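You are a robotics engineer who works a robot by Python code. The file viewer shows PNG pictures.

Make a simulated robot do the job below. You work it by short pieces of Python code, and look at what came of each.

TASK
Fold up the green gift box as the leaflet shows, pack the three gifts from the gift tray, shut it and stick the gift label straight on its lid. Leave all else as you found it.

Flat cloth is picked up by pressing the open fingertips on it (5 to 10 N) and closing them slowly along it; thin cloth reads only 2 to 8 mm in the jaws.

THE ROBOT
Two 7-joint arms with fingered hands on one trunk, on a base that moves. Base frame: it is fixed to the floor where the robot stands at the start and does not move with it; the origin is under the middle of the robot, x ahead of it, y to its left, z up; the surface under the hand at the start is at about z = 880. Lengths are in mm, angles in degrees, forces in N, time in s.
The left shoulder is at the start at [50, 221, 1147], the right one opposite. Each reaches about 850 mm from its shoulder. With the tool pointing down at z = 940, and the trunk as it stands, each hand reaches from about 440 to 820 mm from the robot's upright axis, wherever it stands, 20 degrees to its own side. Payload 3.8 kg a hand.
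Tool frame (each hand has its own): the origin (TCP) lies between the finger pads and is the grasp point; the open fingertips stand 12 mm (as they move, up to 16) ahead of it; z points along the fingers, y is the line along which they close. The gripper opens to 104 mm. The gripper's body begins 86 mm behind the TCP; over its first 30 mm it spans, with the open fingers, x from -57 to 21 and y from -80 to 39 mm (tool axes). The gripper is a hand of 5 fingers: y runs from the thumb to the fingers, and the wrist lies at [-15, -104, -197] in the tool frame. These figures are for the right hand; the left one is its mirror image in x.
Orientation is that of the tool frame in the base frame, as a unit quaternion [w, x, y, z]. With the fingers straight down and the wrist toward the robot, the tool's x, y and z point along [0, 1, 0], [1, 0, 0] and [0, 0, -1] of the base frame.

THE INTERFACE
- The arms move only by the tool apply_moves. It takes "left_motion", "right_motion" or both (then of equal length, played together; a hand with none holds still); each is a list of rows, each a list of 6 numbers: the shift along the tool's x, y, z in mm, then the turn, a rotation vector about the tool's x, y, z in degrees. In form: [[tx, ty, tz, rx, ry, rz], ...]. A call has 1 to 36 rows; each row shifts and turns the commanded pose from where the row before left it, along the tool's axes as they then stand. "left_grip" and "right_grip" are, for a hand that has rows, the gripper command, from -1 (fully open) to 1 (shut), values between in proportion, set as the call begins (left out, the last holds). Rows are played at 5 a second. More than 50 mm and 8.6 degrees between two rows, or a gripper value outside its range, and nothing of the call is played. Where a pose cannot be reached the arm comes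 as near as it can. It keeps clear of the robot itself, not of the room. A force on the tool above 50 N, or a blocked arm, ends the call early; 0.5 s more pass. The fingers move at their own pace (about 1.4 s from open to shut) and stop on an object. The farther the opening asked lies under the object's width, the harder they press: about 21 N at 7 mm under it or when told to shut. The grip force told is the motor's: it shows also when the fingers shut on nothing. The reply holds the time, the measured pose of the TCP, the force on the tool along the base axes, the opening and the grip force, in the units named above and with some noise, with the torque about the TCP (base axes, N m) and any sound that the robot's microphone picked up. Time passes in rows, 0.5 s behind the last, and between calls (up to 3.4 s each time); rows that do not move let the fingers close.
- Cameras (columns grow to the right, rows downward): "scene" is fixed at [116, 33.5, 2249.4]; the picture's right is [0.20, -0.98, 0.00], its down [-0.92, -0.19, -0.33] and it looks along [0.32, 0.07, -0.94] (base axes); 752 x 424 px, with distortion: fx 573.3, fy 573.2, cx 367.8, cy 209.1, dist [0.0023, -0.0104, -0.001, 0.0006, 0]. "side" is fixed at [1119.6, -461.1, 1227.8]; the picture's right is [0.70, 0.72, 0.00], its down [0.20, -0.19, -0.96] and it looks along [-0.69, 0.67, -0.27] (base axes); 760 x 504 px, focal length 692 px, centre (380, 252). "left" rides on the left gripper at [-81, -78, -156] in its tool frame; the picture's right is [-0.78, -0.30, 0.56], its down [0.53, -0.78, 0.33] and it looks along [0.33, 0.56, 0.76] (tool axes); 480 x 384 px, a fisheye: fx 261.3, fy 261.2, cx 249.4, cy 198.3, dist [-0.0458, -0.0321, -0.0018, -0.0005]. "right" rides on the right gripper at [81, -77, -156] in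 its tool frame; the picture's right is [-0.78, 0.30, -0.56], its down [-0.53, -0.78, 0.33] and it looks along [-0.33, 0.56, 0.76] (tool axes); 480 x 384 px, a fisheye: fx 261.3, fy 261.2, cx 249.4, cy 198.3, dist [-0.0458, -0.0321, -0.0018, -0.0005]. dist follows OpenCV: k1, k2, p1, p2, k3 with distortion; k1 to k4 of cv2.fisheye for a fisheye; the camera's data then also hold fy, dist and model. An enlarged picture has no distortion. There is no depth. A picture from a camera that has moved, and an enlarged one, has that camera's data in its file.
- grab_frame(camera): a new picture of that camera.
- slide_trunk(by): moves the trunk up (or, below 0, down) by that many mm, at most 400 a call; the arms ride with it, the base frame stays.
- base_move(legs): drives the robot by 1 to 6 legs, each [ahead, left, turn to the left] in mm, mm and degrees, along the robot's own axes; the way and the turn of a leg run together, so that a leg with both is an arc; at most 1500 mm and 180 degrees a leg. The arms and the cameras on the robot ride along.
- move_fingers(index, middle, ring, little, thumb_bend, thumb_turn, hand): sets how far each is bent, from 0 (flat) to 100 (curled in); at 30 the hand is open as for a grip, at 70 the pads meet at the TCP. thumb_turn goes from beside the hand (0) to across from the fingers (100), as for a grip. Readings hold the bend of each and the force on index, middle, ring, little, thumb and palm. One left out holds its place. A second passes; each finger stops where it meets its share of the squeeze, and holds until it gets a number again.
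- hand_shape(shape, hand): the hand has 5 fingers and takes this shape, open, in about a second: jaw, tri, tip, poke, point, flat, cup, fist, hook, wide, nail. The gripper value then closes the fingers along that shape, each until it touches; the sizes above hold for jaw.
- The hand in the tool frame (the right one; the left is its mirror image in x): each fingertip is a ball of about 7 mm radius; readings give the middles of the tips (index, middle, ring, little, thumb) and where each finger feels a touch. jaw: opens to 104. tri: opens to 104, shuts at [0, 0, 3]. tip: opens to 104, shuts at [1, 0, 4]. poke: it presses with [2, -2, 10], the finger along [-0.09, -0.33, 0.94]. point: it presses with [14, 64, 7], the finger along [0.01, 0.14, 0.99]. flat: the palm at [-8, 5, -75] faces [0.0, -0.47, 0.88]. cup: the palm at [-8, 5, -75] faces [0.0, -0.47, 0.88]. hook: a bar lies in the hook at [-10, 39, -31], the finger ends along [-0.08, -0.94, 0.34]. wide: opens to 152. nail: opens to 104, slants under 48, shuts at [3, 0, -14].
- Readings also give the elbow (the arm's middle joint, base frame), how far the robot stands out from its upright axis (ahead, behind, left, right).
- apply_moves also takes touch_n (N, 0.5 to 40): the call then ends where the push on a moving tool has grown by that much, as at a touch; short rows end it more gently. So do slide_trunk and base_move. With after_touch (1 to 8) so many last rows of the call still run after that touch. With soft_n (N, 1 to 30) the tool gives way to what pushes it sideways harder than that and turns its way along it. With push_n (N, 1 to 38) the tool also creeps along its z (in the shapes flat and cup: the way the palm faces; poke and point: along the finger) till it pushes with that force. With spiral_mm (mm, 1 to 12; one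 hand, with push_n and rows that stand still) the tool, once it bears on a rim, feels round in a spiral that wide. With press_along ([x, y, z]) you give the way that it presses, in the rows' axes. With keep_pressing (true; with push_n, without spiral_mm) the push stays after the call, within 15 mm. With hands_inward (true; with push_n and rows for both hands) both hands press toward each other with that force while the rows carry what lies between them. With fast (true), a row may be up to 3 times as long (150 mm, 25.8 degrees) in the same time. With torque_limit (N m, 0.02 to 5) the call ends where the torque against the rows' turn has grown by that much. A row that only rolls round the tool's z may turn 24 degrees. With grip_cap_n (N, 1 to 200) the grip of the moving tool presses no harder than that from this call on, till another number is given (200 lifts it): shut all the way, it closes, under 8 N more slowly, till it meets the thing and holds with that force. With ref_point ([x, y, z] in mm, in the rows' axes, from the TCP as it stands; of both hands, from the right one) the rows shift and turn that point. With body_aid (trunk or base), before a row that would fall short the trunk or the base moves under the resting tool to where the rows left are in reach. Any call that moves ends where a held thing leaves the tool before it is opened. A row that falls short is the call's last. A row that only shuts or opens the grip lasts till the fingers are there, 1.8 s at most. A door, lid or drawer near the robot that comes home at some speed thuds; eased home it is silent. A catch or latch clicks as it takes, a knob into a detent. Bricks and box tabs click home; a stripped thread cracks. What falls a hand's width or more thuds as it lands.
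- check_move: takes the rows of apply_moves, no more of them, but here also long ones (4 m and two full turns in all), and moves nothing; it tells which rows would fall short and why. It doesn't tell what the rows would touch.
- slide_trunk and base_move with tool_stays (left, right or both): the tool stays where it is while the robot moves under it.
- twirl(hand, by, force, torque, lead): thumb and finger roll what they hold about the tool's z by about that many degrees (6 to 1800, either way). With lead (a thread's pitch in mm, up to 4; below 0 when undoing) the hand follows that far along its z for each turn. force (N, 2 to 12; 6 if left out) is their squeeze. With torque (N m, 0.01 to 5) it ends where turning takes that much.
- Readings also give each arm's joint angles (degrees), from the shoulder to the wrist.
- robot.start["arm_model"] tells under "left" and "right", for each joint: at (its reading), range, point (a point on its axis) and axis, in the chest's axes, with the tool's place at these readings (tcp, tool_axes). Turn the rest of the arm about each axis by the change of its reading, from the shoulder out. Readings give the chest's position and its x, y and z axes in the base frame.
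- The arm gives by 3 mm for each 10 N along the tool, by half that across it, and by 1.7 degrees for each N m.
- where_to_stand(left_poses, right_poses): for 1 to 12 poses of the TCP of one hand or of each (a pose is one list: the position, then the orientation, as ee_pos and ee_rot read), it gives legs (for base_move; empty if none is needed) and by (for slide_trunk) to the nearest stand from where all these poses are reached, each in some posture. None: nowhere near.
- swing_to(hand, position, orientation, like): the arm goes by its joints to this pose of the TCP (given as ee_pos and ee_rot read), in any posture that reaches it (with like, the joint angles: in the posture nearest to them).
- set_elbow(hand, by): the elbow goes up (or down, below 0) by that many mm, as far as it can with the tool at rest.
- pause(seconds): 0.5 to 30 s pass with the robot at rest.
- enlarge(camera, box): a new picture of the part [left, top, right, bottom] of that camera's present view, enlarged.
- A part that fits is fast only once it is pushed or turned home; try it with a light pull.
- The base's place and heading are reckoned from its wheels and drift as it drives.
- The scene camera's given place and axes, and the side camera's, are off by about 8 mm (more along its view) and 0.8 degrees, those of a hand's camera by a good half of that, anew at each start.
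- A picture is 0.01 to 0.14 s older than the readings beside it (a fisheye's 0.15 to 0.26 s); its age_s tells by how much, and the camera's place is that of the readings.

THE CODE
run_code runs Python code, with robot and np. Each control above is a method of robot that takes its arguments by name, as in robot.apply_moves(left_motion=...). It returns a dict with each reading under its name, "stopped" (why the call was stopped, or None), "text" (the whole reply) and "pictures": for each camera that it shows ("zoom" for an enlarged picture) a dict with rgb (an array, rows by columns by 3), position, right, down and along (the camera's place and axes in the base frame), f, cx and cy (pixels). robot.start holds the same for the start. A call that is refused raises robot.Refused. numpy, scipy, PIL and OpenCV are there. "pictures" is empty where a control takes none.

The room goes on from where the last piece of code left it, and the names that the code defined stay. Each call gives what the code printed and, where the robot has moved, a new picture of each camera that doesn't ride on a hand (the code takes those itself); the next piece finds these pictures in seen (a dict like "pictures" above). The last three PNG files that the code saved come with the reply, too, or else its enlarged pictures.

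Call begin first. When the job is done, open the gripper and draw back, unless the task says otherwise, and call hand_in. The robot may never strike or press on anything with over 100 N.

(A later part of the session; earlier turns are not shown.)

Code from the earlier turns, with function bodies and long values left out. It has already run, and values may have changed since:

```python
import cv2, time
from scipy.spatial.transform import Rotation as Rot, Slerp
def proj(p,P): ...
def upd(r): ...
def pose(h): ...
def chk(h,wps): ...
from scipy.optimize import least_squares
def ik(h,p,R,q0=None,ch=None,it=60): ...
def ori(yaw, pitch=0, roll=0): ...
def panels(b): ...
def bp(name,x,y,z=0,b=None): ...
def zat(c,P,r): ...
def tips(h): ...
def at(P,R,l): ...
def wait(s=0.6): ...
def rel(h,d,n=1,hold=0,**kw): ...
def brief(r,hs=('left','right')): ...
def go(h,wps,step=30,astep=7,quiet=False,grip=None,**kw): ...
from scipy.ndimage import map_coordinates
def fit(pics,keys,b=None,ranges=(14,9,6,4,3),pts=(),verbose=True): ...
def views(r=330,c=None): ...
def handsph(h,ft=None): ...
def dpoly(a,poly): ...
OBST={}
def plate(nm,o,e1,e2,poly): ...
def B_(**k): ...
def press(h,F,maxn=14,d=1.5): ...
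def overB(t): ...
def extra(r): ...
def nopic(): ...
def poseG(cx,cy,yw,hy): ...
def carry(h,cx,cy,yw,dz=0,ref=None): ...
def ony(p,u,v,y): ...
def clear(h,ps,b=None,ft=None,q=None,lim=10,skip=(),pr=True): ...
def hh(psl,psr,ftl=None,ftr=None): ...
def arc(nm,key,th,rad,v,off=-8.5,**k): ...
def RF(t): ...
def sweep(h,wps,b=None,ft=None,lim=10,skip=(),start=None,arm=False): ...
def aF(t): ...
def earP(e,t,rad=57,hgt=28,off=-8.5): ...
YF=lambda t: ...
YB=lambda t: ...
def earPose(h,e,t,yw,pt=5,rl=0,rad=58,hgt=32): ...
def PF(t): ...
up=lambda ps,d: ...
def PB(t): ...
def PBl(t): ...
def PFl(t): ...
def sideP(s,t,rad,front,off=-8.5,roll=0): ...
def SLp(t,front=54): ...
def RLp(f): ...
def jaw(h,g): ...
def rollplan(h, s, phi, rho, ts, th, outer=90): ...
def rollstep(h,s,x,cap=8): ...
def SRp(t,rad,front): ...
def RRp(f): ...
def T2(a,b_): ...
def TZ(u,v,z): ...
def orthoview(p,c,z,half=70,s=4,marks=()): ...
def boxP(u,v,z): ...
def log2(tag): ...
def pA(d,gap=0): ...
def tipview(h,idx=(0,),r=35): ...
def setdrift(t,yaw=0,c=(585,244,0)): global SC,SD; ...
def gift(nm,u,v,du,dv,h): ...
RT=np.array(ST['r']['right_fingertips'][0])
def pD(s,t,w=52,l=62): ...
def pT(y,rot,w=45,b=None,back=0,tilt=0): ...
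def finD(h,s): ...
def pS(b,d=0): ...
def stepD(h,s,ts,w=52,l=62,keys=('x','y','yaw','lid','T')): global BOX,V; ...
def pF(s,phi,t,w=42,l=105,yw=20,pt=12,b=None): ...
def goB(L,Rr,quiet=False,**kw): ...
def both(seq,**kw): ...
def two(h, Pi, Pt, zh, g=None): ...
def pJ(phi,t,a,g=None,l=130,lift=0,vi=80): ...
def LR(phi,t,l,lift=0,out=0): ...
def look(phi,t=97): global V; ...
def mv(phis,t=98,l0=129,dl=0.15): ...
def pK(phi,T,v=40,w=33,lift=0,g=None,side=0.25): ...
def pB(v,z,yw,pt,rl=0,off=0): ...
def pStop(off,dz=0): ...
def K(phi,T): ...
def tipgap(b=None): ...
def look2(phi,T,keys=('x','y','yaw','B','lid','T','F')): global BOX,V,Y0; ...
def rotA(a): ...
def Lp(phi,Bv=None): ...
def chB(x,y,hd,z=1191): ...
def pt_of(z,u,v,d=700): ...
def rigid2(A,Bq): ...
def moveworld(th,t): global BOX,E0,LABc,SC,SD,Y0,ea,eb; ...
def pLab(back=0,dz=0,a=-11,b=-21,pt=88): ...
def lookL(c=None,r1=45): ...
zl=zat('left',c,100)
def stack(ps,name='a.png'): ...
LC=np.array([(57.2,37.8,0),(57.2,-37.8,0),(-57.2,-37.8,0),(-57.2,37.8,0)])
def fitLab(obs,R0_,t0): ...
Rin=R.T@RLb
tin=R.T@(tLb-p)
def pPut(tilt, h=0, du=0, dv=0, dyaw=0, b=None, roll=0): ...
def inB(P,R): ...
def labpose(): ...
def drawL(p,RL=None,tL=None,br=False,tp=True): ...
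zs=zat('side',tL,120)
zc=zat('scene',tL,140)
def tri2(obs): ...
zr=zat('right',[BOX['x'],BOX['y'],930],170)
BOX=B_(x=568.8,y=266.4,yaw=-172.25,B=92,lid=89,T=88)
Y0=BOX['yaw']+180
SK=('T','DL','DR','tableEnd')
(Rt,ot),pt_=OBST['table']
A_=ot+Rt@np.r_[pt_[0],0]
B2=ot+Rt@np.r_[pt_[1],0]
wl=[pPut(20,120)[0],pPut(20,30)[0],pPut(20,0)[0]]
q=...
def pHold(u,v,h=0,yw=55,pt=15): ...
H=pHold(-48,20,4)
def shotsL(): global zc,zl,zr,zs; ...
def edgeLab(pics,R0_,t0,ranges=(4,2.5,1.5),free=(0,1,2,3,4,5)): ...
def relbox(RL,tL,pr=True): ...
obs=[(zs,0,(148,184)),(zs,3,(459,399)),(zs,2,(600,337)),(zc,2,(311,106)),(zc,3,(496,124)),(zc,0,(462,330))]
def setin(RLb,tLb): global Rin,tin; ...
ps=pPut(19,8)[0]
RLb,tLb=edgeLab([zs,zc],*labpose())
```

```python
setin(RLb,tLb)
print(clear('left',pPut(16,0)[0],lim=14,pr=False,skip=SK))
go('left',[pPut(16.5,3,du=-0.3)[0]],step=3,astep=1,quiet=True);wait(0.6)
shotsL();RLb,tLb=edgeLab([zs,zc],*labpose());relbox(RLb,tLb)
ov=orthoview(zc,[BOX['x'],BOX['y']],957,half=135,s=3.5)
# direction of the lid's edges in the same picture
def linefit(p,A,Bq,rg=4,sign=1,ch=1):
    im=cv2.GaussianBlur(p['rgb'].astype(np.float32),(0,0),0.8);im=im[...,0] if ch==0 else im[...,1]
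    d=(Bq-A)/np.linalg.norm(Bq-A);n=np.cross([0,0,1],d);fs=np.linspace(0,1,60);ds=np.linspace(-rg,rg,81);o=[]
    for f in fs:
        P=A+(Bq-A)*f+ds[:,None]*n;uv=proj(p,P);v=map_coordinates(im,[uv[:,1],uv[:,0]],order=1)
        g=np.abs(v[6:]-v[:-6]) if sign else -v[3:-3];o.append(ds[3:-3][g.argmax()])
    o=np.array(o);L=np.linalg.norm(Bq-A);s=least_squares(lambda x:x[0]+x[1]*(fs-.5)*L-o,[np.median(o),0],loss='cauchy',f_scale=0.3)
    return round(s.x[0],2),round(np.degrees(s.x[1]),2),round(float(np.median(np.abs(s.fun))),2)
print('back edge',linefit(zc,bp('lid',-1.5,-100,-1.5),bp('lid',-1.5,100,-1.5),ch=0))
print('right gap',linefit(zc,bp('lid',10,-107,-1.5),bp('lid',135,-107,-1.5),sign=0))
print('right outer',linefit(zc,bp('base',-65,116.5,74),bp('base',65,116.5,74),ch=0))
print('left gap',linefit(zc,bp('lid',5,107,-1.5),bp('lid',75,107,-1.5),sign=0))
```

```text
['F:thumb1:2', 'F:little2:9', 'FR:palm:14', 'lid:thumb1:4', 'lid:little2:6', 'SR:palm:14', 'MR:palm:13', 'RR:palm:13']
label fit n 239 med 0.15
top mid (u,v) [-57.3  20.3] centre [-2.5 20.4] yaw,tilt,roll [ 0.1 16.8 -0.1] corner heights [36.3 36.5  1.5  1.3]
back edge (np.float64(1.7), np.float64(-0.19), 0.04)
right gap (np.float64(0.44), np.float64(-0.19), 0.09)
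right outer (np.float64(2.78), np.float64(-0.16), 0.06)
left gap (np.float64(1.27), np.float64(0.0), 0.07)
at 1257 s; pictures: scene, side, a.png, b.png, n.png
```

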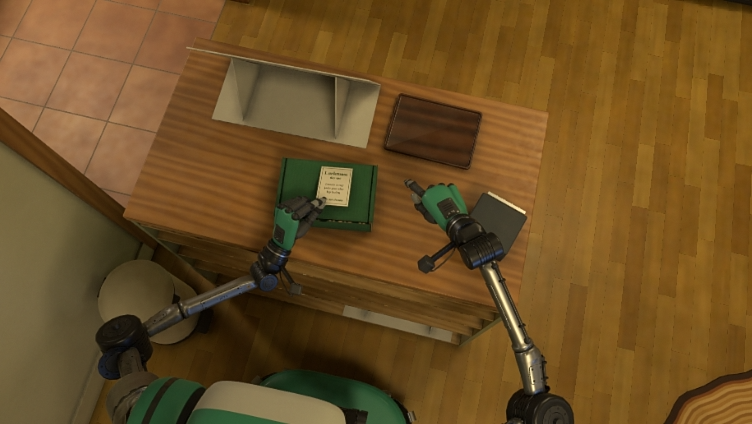

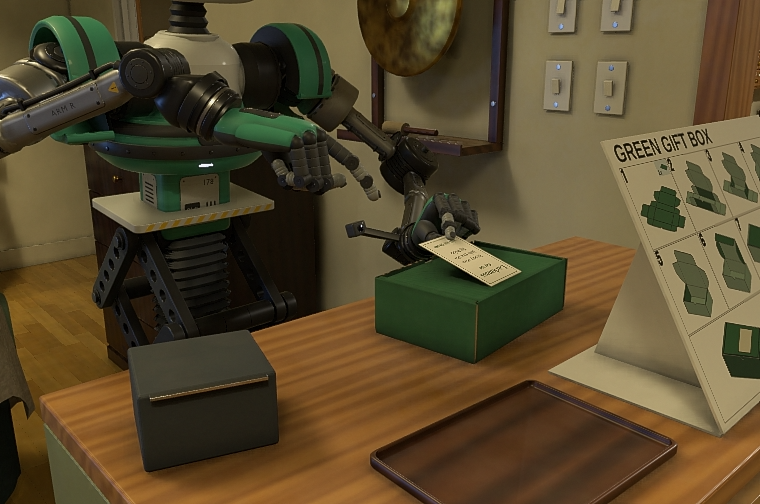

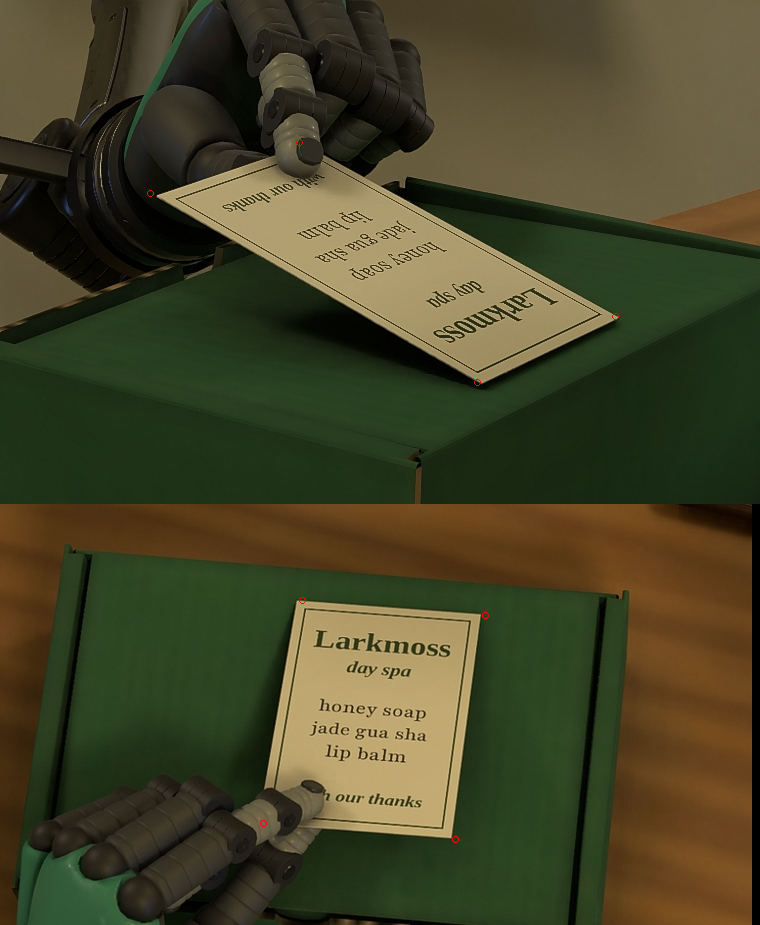

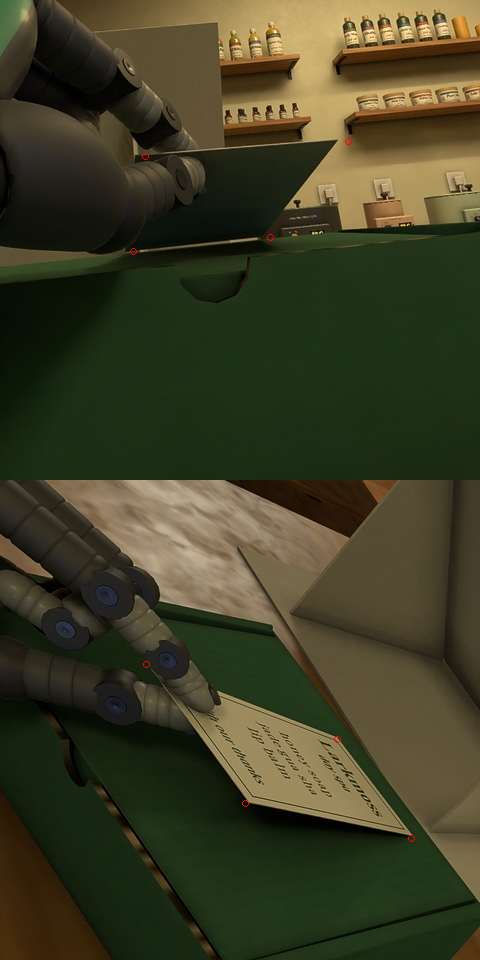

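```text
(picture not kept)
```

```python
setin(RLb,tLb)
wr=[pHold(-49,20.5,60),pHold(-49,20.5,14)]
sweep('right',wr,arm=True,lim=20,skip=SK);print([hh(pose('left'),k) for k in wr])
go('right',wr,step=15)
log2('above')
for i in range(14):
    r=rel('right',[0,0,-1.5 if i<5 else -0.8],1,2)
    print(i,round(tips('right')[0,2],1),r['right_finger forces'][0],r['right_ft_force'],r['left_ft_force'],r['stopped'] or '');extra(r)
    if r['right_finger forces'][0]>1.5 or r['stopped']: break
shotsL();RLb,tLb=edgeLab([zs,zc],*labpose());relbox(RLb,tLb)
```

```text
sweep right {'lid': (13.0, 'indexT', 28)}
['indexT/thumb1:76', 'indexT/thumb1:59']
right pos [603.4 192.9 960.9] F [0.3, 0.2, -0.2] open 95.9 ff [0.0, 0.0, 0.0, 0.0, 0.1, 0.0] J [ 71  18 -53  59  84 -56 -38]
above A [0.2, 0.6, 0.1] 9.2 B [0.3, 1.5, -0.1] [0.1, 0.0, 0.0] 
0 977.0 0.0 [0.1, 0.0, -0.3] [1.0, 1.2, 0.4] 
1 973.6 0.0 [0.1, 0.6, 0.3] [0.1, 0.0, 0.6] 
2 972.6 0.0 [-0.1, 0.6, 0.1] [-0.2, 0.7, 0.0] 
3 970.9 0.0 [-0.4, -0.1, 0.4] [-0.1, 0.8, 0.5] 
4 970.3 0.0 [0.1, 0.0, 0.6] [0.0, 0.5, 0.8] 
5 968.5 0.0 [-0.1, -0.5, 0.6] [0.0, 1.1, 1.2] 
6 968.3 0.1 [0.7, 0.1, 0.3] [-0.8, 0.1, 0.2] 
7 967.8 0.1 [0.1, 0.1, 0.0] [-1.0, -1.0, -0.9] 
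8 967.6 0.3 [-0.3, -0.6, 0.9] [1.2, 0.0, -0.2] 
9 966.8 0.2 [-0.9, 0.2, 0.6] [0.3, 1.3, 0.2] 
10 965.6 0.4 [-0.2, -1.2, 0.6] [0.0, -0.6, -0.6] 
11 965.9 0.9 [-0.2, -0.7, 1.4] [-0.4, 0.3, 0.4] 
12 965.2 1.7 [0.0, 0.6, 1.2] [-0.1, -0.5, -0.7] 
label fit n 132 med 0.2
top mid (u,v) [-57.4  18.4] centre [-2.9 18.8] yaw,tilt,roll [ 0.4 17.4 -0.5] corner heights [35.7 36.3  0.2 -0.4]
at 1272 s; pictures: scene, side, a.png, b.png, n.png
```

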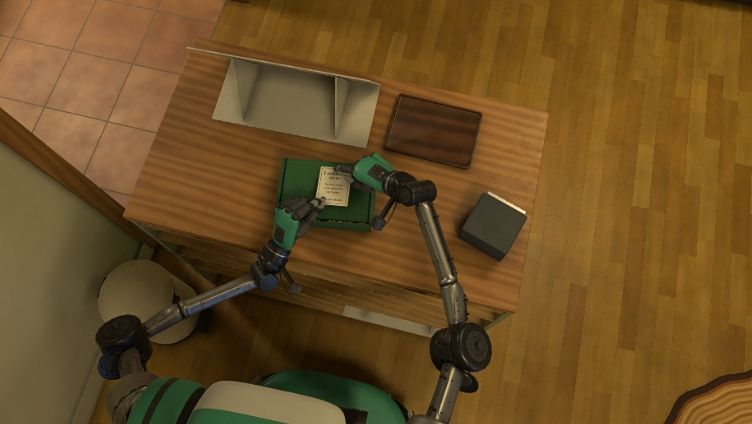

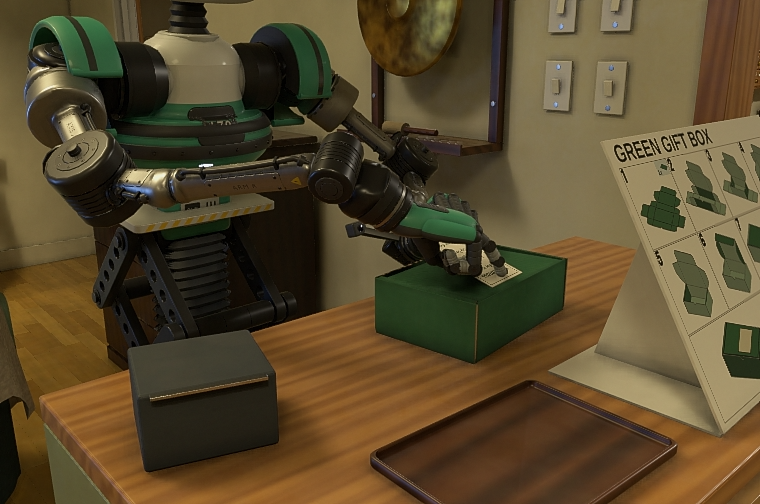

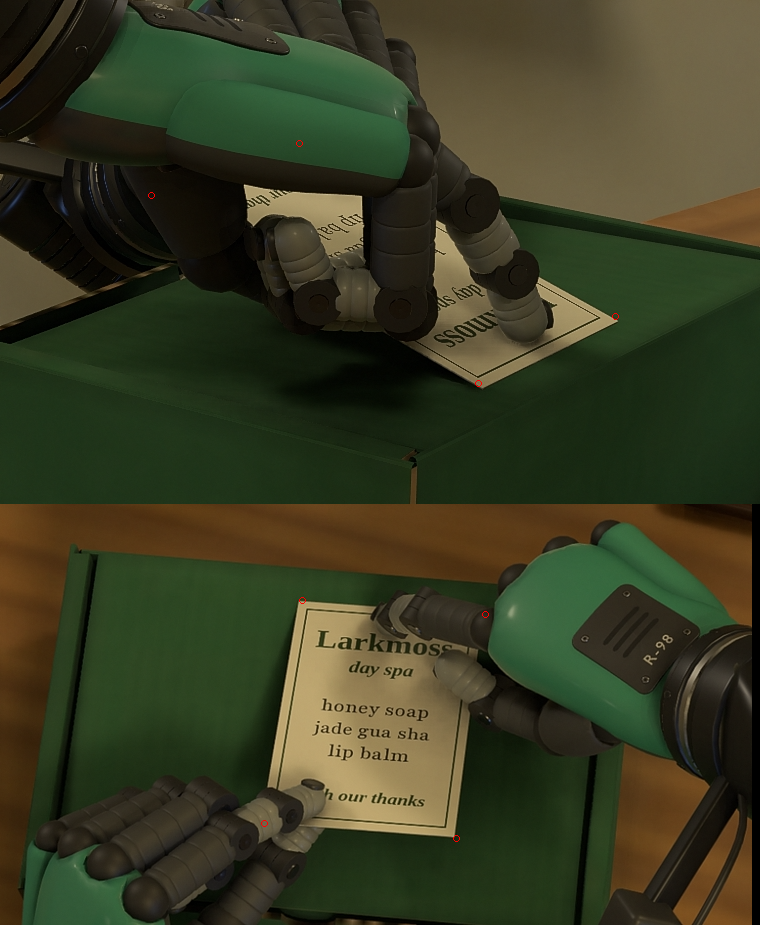

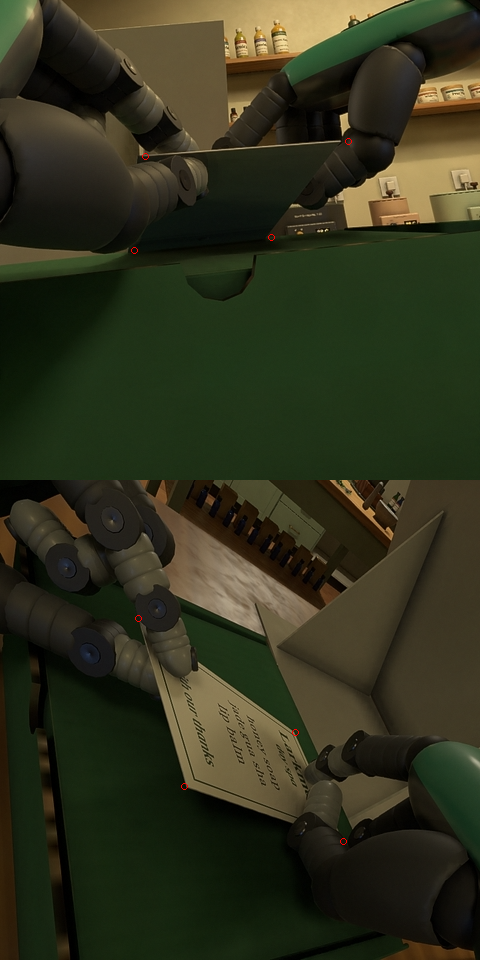

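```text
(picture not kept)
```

```python
for i in range(6):
    r=rel('right',[0,0,-0.8],1,2);print(i,r['right_finger forces'][0],r['right_finger forces'][4],r['right_ft_force'],r['left_ft_force']);extra(r)
    if r['right_finger forces'][0]>3.6: break
print([(k,r[k]) for k in r if 'bend' in k])
r=upd(robot.move_fingers(index=60,hand='left'));brief(r);print(r['left_fingertips'])
shotsL();RLb,tLb=edgeLab([zs,zc],RLb,tLb);relbox(RLb,tLb)
```

```text
0 2.1 0.0 [0.3, -0.2, 2.6] [-0.9, -0.2, 0.4]
1 3.3 0.0 [-0.2, 1.0, 2.8] [0.5, 0.2, -0.8]
2 4.3 0.1 [0.4, -0.5, 4.4] [0.6, -1.0, -0.9]
[('left_bend', [70.0, 100.0, 100.0, 100.0, 70.0, 100.0]), ('right_bend', [29.0, 100.0, 100.0, 100.0, 98.0, 87.0])]
left pos [523.5 263.5 986.3] F [-0.9, 0.4, -0.6] open 5.0 ff [0.0, 0.1, 0.1, 0.0, 0.5, 0.1] J [ 39  44 -66  99 -95 -48 162]
right pos [603.7 195.  947.1] F [1.1, -0.8, 4.1] open 0.0 ff [4.8, 0.0, 0.1, 0.1, 0.0, 0.0] J [ 70  17 -53  58  84 -55 -39]
[[-0.1, 14.7, 3.4], [9.3, -2.3, -59.5], [25.3, -4.0, -66.7], [35.4, -6.1, -69.7], [0.2, -6.1, 3.1]]
label fit n 133 med 0.2
top mid (u,v) [-57.2  18.3] centre [-2.8 18.7] yaw,tilt,roll [ 0.5 18.1 -0.5] corner heights [37.1 37.7  0.2 -0.4]
at 1276 s; pictures: scene, side, a.png, b.png, n.png
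```

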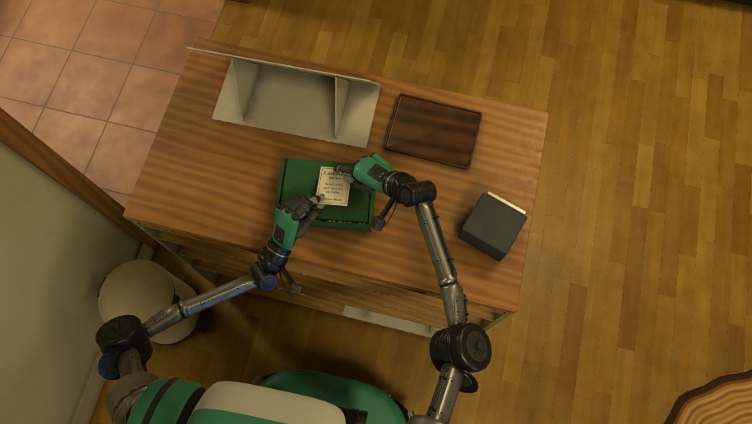

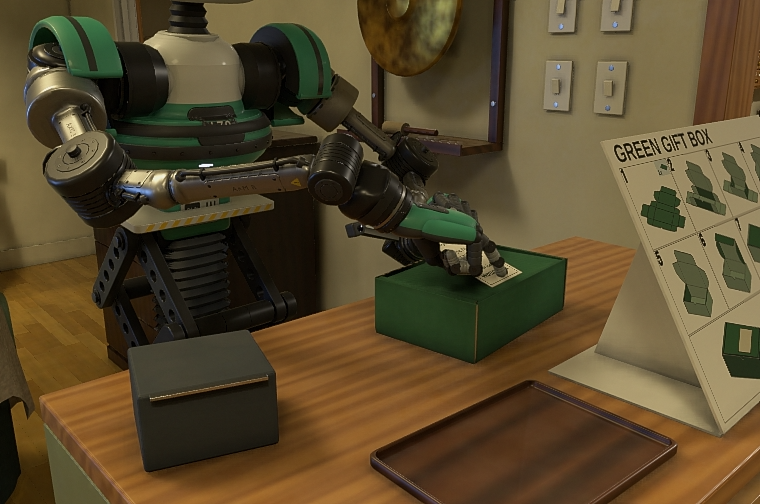

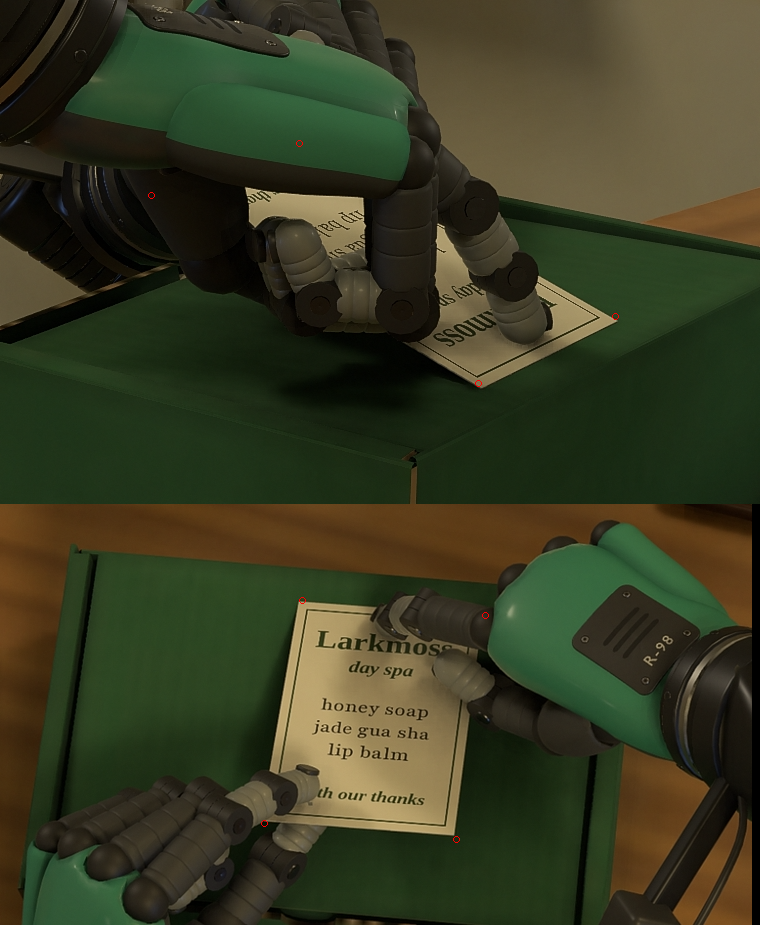

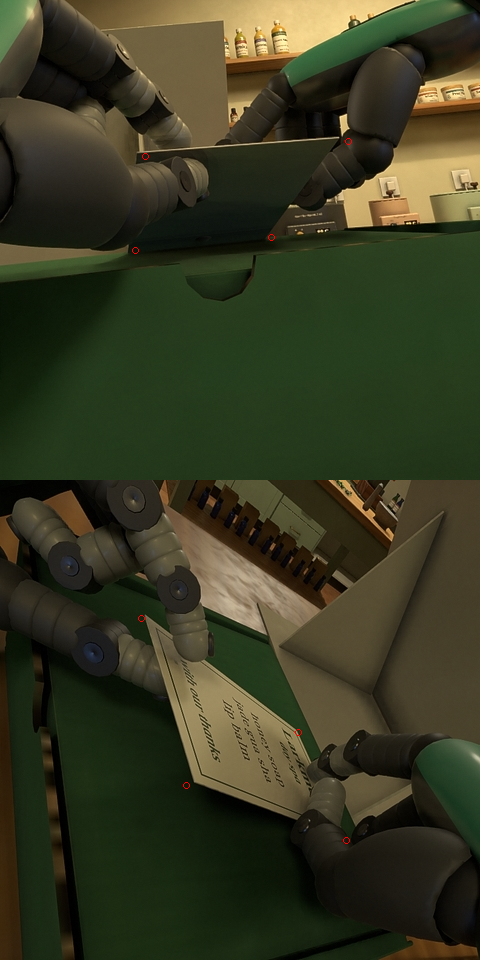

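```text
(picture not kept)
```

```python
eu=panels(BOX)[0]['base'][0][:,0];p,R=pose('left')
sweep('left',[(p+eu*40+np.array([0,0,1]),R)],lim=12,skip=SK)
for k,(d,n) in enumerate([(6,6),(6,6),(4,4),(4,4),(4,4),(10,5)]):
    r=rel('left',eu*d,n,1);print(k,r['left_finger forces'],r['left_ft_force'],'R',r['right_finger forces'][0],r['stopped'] or '');extra(r)
    if r['stopped']: break
c=bp('base',0,20,76);zs=zat('side',c,110);zc=zat('scene',c,150);zr=zat('right',c,85)
stack([zs,zc]);stack([zr],'b.png');nopic()
```

```text
sweep left {'F': (6.0, 'thumb1', 0), 'lid': (8.0, 'thumb1', 0)}
0 [0.0, 0.0, 0.1, 0.0, 0.5, 0.0] [0.7, -0.1, -0.8] R 4.6 
1 [0.0, 0.1, 0.0, 0.0, 0.4, 0.0] [0.3, -0.9, -0.4] R 4.0 
2 [0.0, 0.0, 0.0, 0.0, 0.9, 0.1] [-1.0, -0.1, -0.7] R 4.6 
3 [0.1, 0.1, 0.0, 0.0, 0.1, 0.1] [0.4, -0.4, -1.1] R 2.3 
4 [0.0, 0.1, 0.0, 0.0, 0.0, 0.0] [-0.4, -0.7, 0.0] R 1.4 
5 [0.1, 0.0, 0.0, 0.0, 0.0, 0.0] [0.2, -0.2, 0.1] R 1.1
at 1285 s; pictures: scene, side, a.png, b.png, n.png
```

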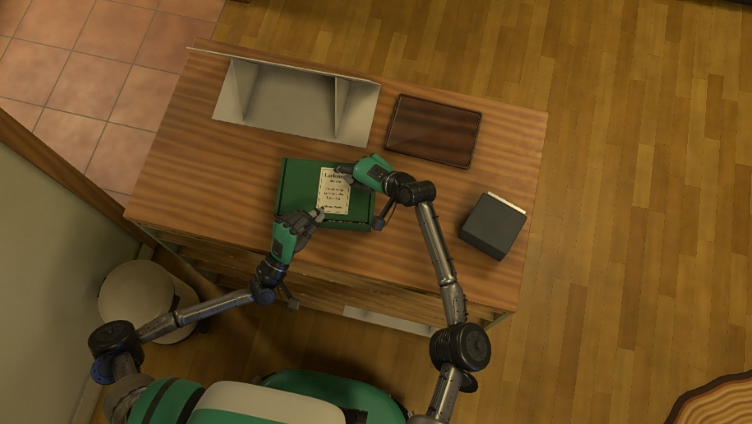

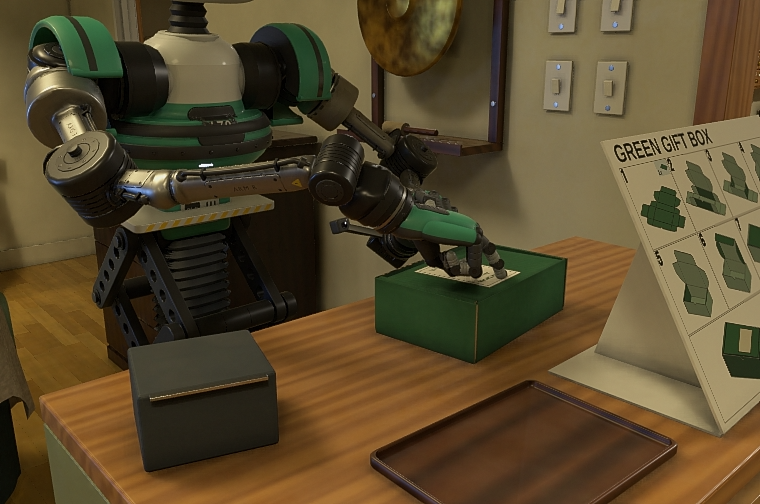

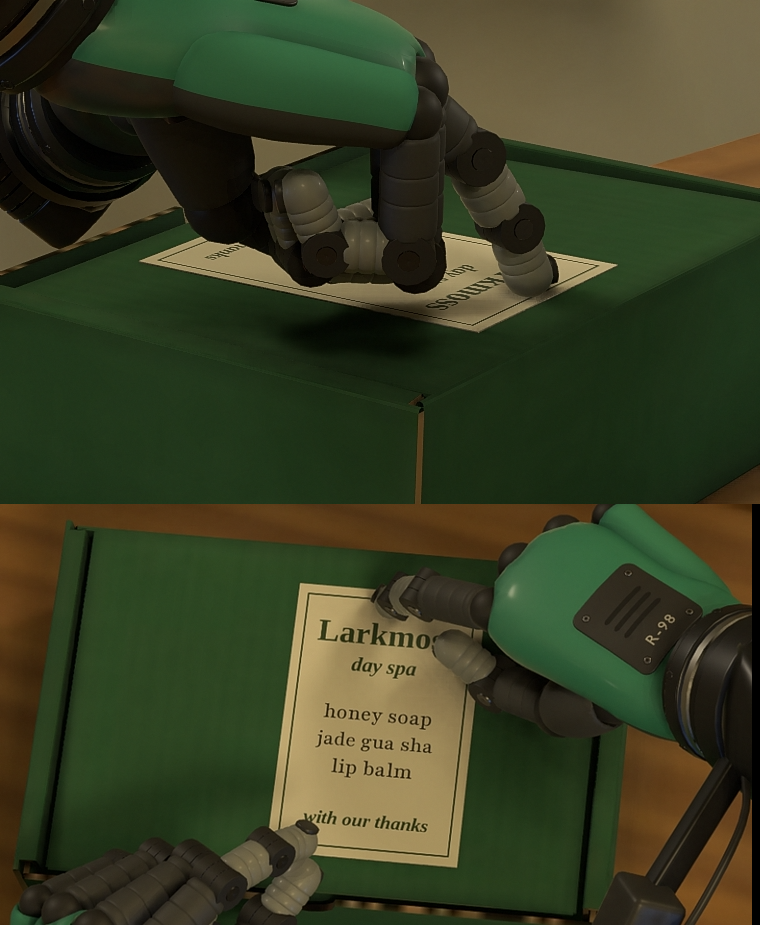

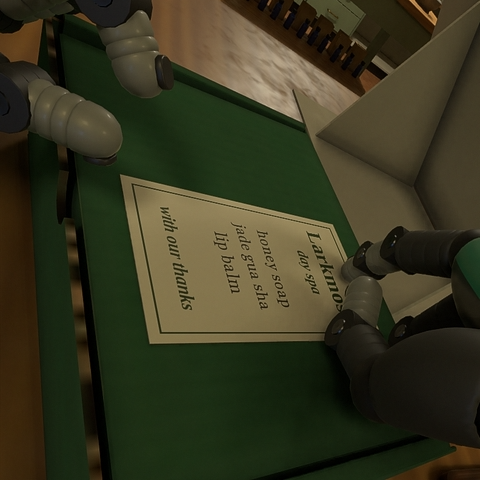

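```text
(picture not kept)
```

```python
p,R=pose('left')
go('left',[(p+np.array([-5,15,40]),R),(np.array([500,440,1100.]),R)],step=20)
rel('right',[0,0,30],4);rel('right',[0,-130,30],5)
def measure():
    global RLb,tLb,BOX,zs,zc
    c=bp('base',0,0,76);zs=zat('side',c,150);zc=zat('scene',c,175)
    BOX=fit([zs,zc],['x','y','yaw','B','lid'],ranges=(4,3));print('phi',round(BOX['lid']+BOX['B']-90,1))
    _,(R1,t1)=pPut(-1,0);RLb,tLb=edgeLab([zs,zc],R1,t1);relbox(RLb,tLb)
    C=tLb+LC@RLb.T
    for nm,(A,Bq) in dict(right=(C[3],C[0]),left=(C[2],C[1]),top=(C[2],C[3]),bottom=(C[1],C[0])).items():
        o=linefit(zc,A+(Bq-A)*.05,Bq-(Bq-A)*.05,rg=1.5,ch=0);d=Bq-A;print('label',nm,round((np.degrees(np.arctan2(d[1],d[0]))+o[1])%90,2))
    for nm,(A,Bq,kw) in dict(back=(bp('lid',-1.5,-100,-1.5),bp('lid',-1.5,100,-1.5),dict(ch=0)),rightgap=(bp('lid',10,-107,-1.5),bp('lid',135,-107,-1.5),dict(sign=0)),leftgap=(bp('lid',10,107,-1.5),bp('lid',135,107,-1.5),dict(sign=0))).items():
        o=linefit(zc,A,Bq,**kw);d=Bq-A;print('box',nm,round((np.degrees(np.arctan2(d[1],d[0]))+o[1])%90,2),o[0])
    stack([zs,zc]);nopic()
measure()
```

```text
left pos [ 497.2  390.  1078.8] F [0.3, -0.1, -0.4] open 11.1 ff [0.0, 0.0, 0.0, 0.0, 0.0, 0.0] J [ 30  69 -48 115 -91 -42 173]
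  > left hand out of reach, approached as far as the arm can: row 11 (row 11: joint 7 at its end (1 is at the shoulder); short by 18.0 mm and 1.0 degrees)
{'x': 568.0, 'y': 266.4, 'yaw': -172.5, 'B': 91.7, 'lid': 89.3} n 507 med 0.71
phi 91.0
label fit n 258 med 0.14
top mid (u,v) [-56.2  19.7] centre [ 1.  19.5] yaw,tilt,roll [-0.1 -1.9 -0.3] corner heights [-2.  -1.6  0.2 -0.2]
label right 7.44
label left 7.42
label top 7.56
label bottom 7.55
box back 7.55 1.23
box rightgap 7.4 0.56
box leftgap 7.73 1.38
at 1290 s; pictures: scene, side, a.png, n.png
```

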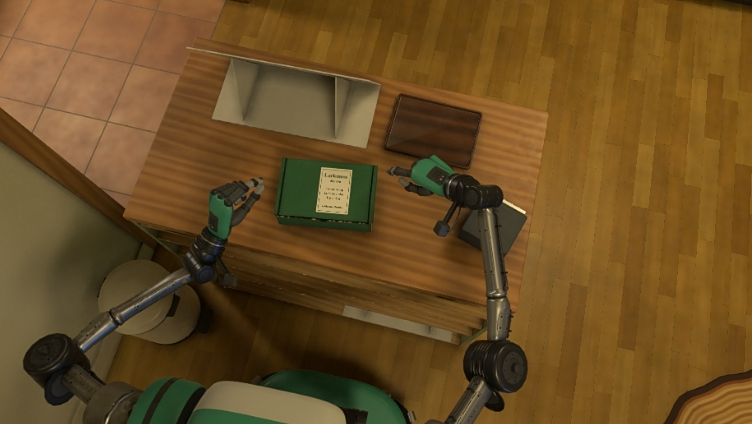

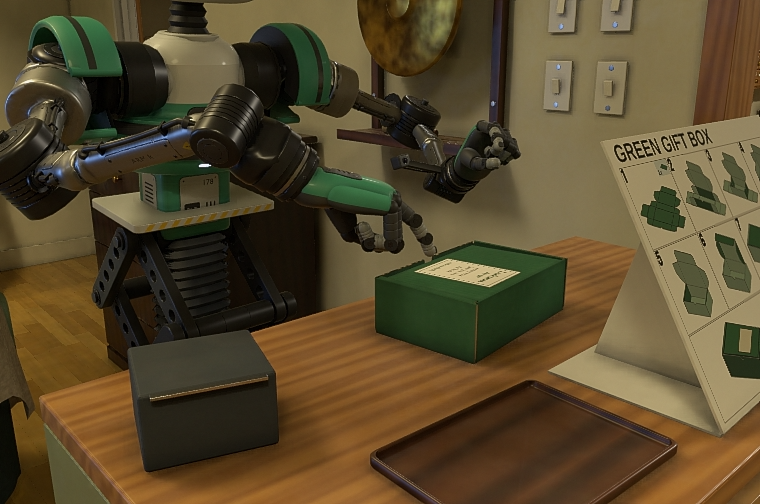

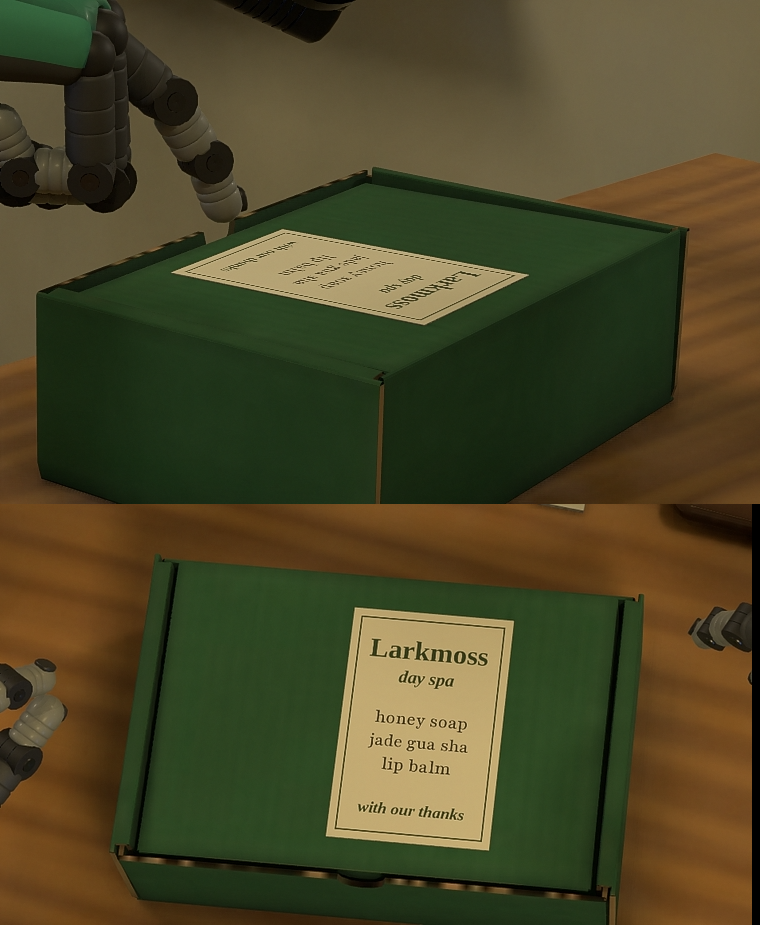

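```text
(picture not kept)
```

```python
def pLb(a,b,h): return at(tLb+RLb@np.array([a,b,0])+np.array([0,0,7+h]),ori(Y0+50,5),RT)
def dab(a,b,F=9,hold=0.8):
    go('right',[pLb(a,b,10)],step=20,quiet=True);go('right',[pLb(a,b,1)],step=5,quiet=True)
    f=0
    for i in range(12):
        r=rel('right',[0,0,-1.5 if f<F-3 else -0.8],1,2);f=r['right_finger forces'][0];extra(r)
        if f>F or r['stopped'] or r['right_ft_force'][2]>F+3: break
    r=wait(hold);extra(r);print((a,b),'N',r['right_finger forces'][0],r['right_ft_force'],'tip',np.round((tips('right')[0]-tLb)@RLb,1),r['stopped'] or '')
    p,R=pose('right');go('right',[(np.r_[p[:2],pLb(a,b,10)[0][2]],R)],step=4,quiet=True)
for ab in[(0,0),(48,30),(-48,-30)]: print(ab,clear('right',pLb(*ab,0),lim=12,pr=False,skip=SK),hh(pose('left'),pLb(*ab,0)),ik('right',*pLb(*ab,0))[1])
go('right',[pLb(0,0,30)],quiet=True)
dab(0,0,F=10,hold=1.5)
rel('right',[0,-130,30],5);measure()
```

```text
(0, 0) ['lid:indexT:-2', 'lid:index3:5'] thumbT/index1:165 2.5579538487363607e-13
(48, 30) ['lid:indexT:-3', 'lid:index3:4'] thumbT/index1:189 0.0
(-48, -30) ['lid:indexT:-1', 'lid:index3:6'] thumbT/palm:151 2.6812987050722663e-13
(0, 0) N 10.6 [0.5, -0.9, 11.0] tip [-1.1 -0.9  3.9] 
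{'x': 567.9, 'y': 266.4, 'yaw': -172.5, 'B': 91.6, 'lid': 89.4} n 496 med 0.74
phi 91.0
label fit n 258 med 0.15
top mid (u,v) [-56.3  19.7] centre [ 0.9 19.6] yaw,tilt,roll [-0.1 -1.9 -0.3] corner heights [-2.  -1.6  0.2 -0.2]
label right 7.4
label left 7.42
label top 7.59
label bottom 7.51
box back 7.55 1.28
box rightgap 7.38 0.55
box leftgap 7.73 1.37
at 1305 s; pictures: scene, side, a.png, n.png
```

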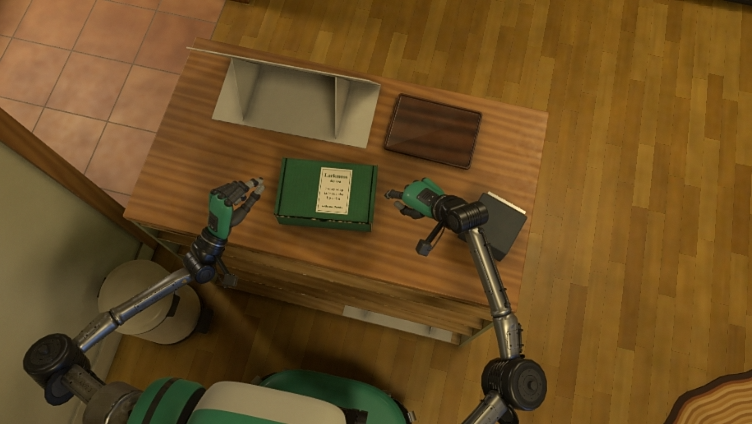

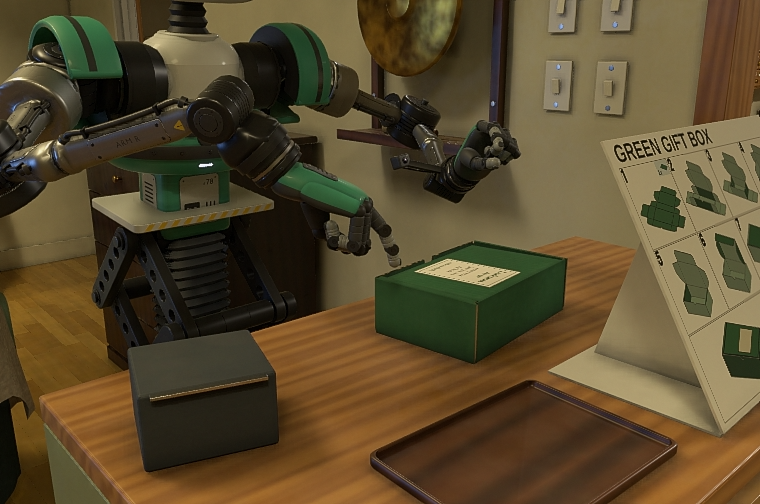

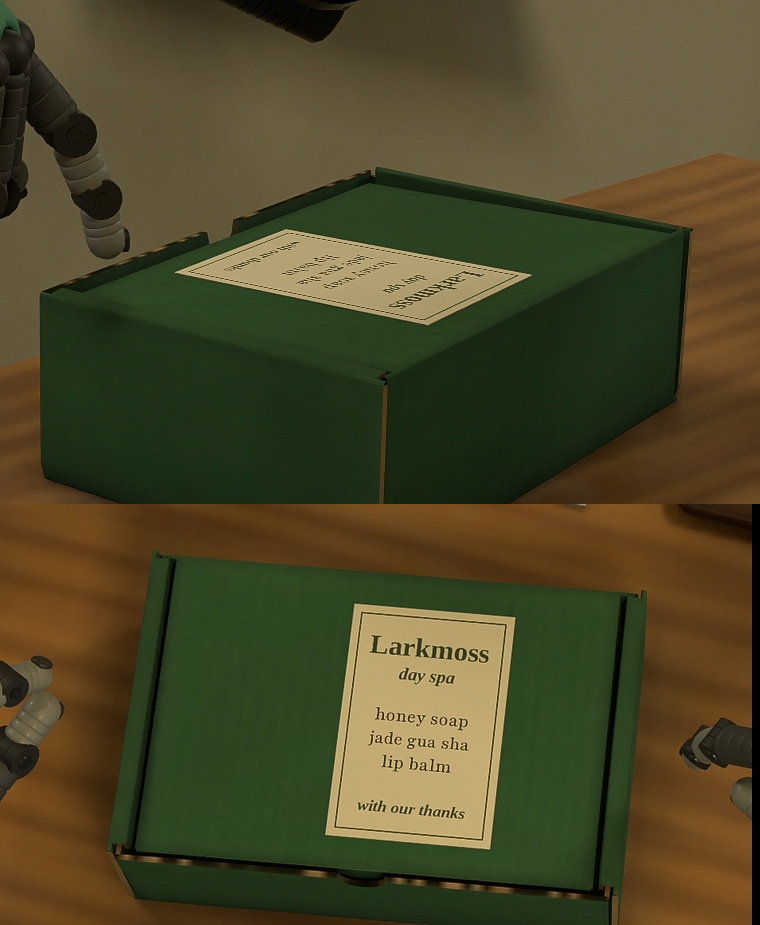

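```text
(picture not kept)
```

```python
go('right',[pLb(-46,26,30)],quiet=True)
for i,a in enumerate((-47,-23,0,23,47)):
    for b in((27,0,-27) if i%2==0 else (-27,0,27)):
        if (a,b)!=(0,0): dab(a,b,F=8,hold=0.8)
rel('right',[0,-130,35],5);measure()
```

```text
(-47, 27) N 8.8 [0.7, 0.4, 9.0] tip [-46.2  25.8   4.1] 
(-47, 0) N 9.5 [1.2, -0.3, 9.9] tip [-46.9  -1.7   4.5] 
(-47, -27) N 8.4 [-0.5, -1.6, 9.1] tip [-45.7 -27.9   4.3] 
(-23, -27) N 9.3 [0.2, -3.2, 9.4] tip [-21.  -30.4   5.1] 
(-23, 0) N 8.6 [-0.2, 0.1, 8.4] tip [-22.1  -0.1   4.1] 
(-23, 27) N 9.3 [-1.8, -2.1, 8.7] tip [-24.4  24.9   3.9] 
(0, 27) N 8.3 [0.1, -0.3, 9.2] tip [-1.4 27.7  3.7] 
(0, -27) N 8.4 [1.2, -0.6, 7.7] tip [  0.3 -28.5   3.9] 
(23, -27) N 8.0 [0.3, -1.1, 9.4] tip [ 23.1 -28.4   4.5] 
(23, 0) N 7.4 [-0.6, -2.6, 8.1] tip [24.9 -1.6  3.3] 
(23, 27) N 8.7 [-1.4, 0.1, 8.1] tip [24.1 24.7  3.8] 
(47, 27) N 9.1 [0.1, -1.4, 8.2] tip [46.6 24.6  3.1] 
(47, 0) N 9.3 [0.3, 0.0, 9.4] tip [46.1 -0.4  3.9] 
(47, -27) N 8.1 [-0.3, -0.1, 8.4] tip [ 49.2 -27.5   3.7] 
{'x': 567.9, 'y': 266.8, 'yaw': -172.5, 'B': 91.6, 'lid': 89.4} n 487 med 0.75
phi 91.0
label fit n 258 med 0.15
top mid (u,v) [-56.3  19.8] centre [ 0.9 19.7] yaw,tilt,roll [-0.1 -1.9 -0.3] corner heights [-2.  -1.6  0.2 -0.2]
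label right 7.45
label left 7.45
label top 7.59
label bottom 7.57
box back 7.57 1.29
box rightgap 7.33 0.67
box leftgap 7.78 1.52
at 1458 s; pictures: scene, side, a.png, n.png
```

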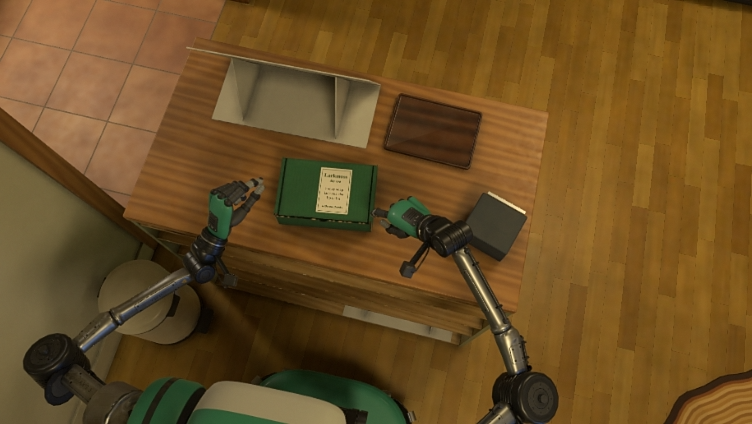

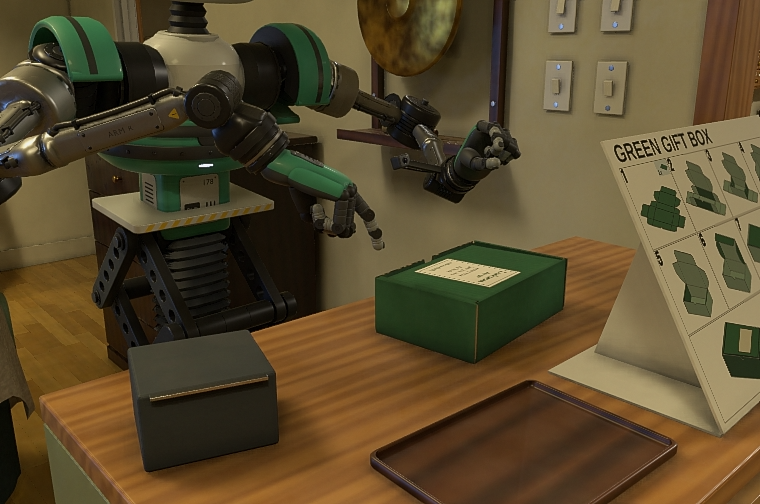

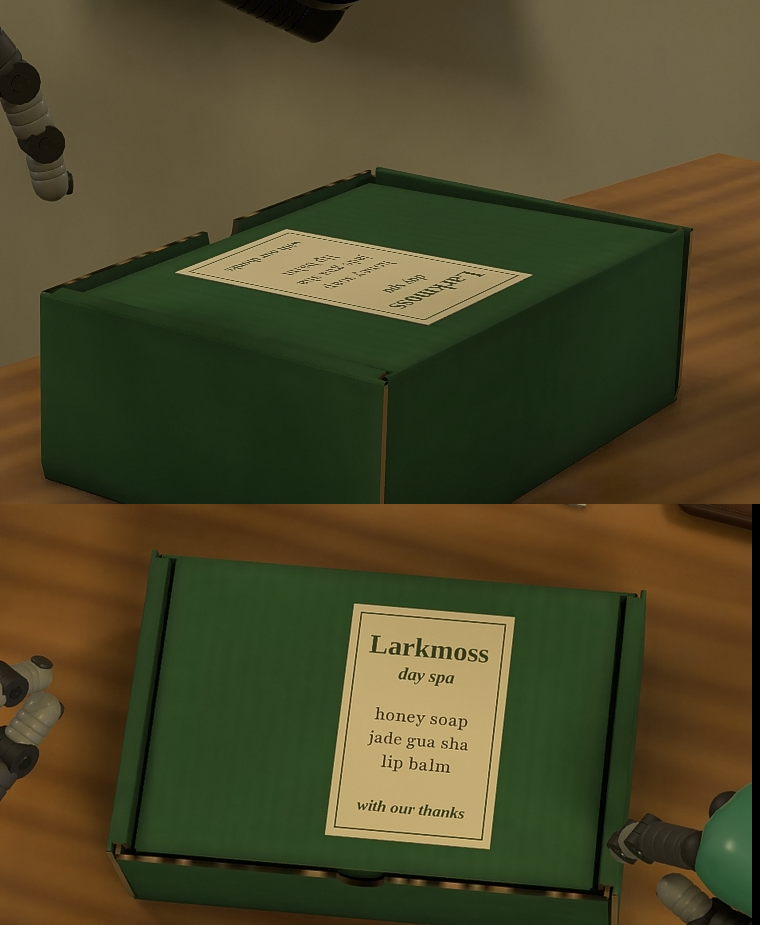

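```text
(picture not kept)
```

```python
go('right',[pLb(0,0,25)],quiet=True);go('right',[pLb(0,0,1)],step=5,quiet=True)
for i in range(8):
    r=rel('right',[0,0,-1],1,2)
    if r['right_finger forces'][0]>3.5: break
ev=panels(BOX)[0]['base'][0][:,1];t0=tips('right')[0]
for i in range(3):
    r=rel('right',ev*2.5,3,2);print(r['right_finger forces'][0],r['right_ft_force'],np.round(tips('right')[0]-t0,1));extra(r)
rel('right',[0,0,25],5);rel('right',[0,-130,25],5);measure()
```

```text
3.3 [1.3, 0.2, 3.4] [ 0.7 -1.8 -0.3]
3.7 [-0.3, 2.2, 4.5] [ 1.2 -2.6  0.5]
3.0 [-0.6, 1.2, 2.9] [-0.3 -5.8  0.4]
{'x': 567.9, 'y': 266.6, 'yaw': -172.5, 'B': 91.6, 'lid': 89.4} n 491 med 0.73
phi 91.0
label fit n 258 med 0.14
top mid (u,v) [-56.3  19.7] centre [ 0.9 19.6] yaw,tilt,roll [-0.1 -1.9 -0.3] corner heights [-2.  -1.6  0.2 -0.2]
label right 7.43
label left 7.46
label top 7.55
label bottom 7.58
box back 7.55 1.28
box rightgap 7.38 0.55
box leftgap 7.78 1.4
at 1472 s; pictures: scene, side, a.png, n.png
```

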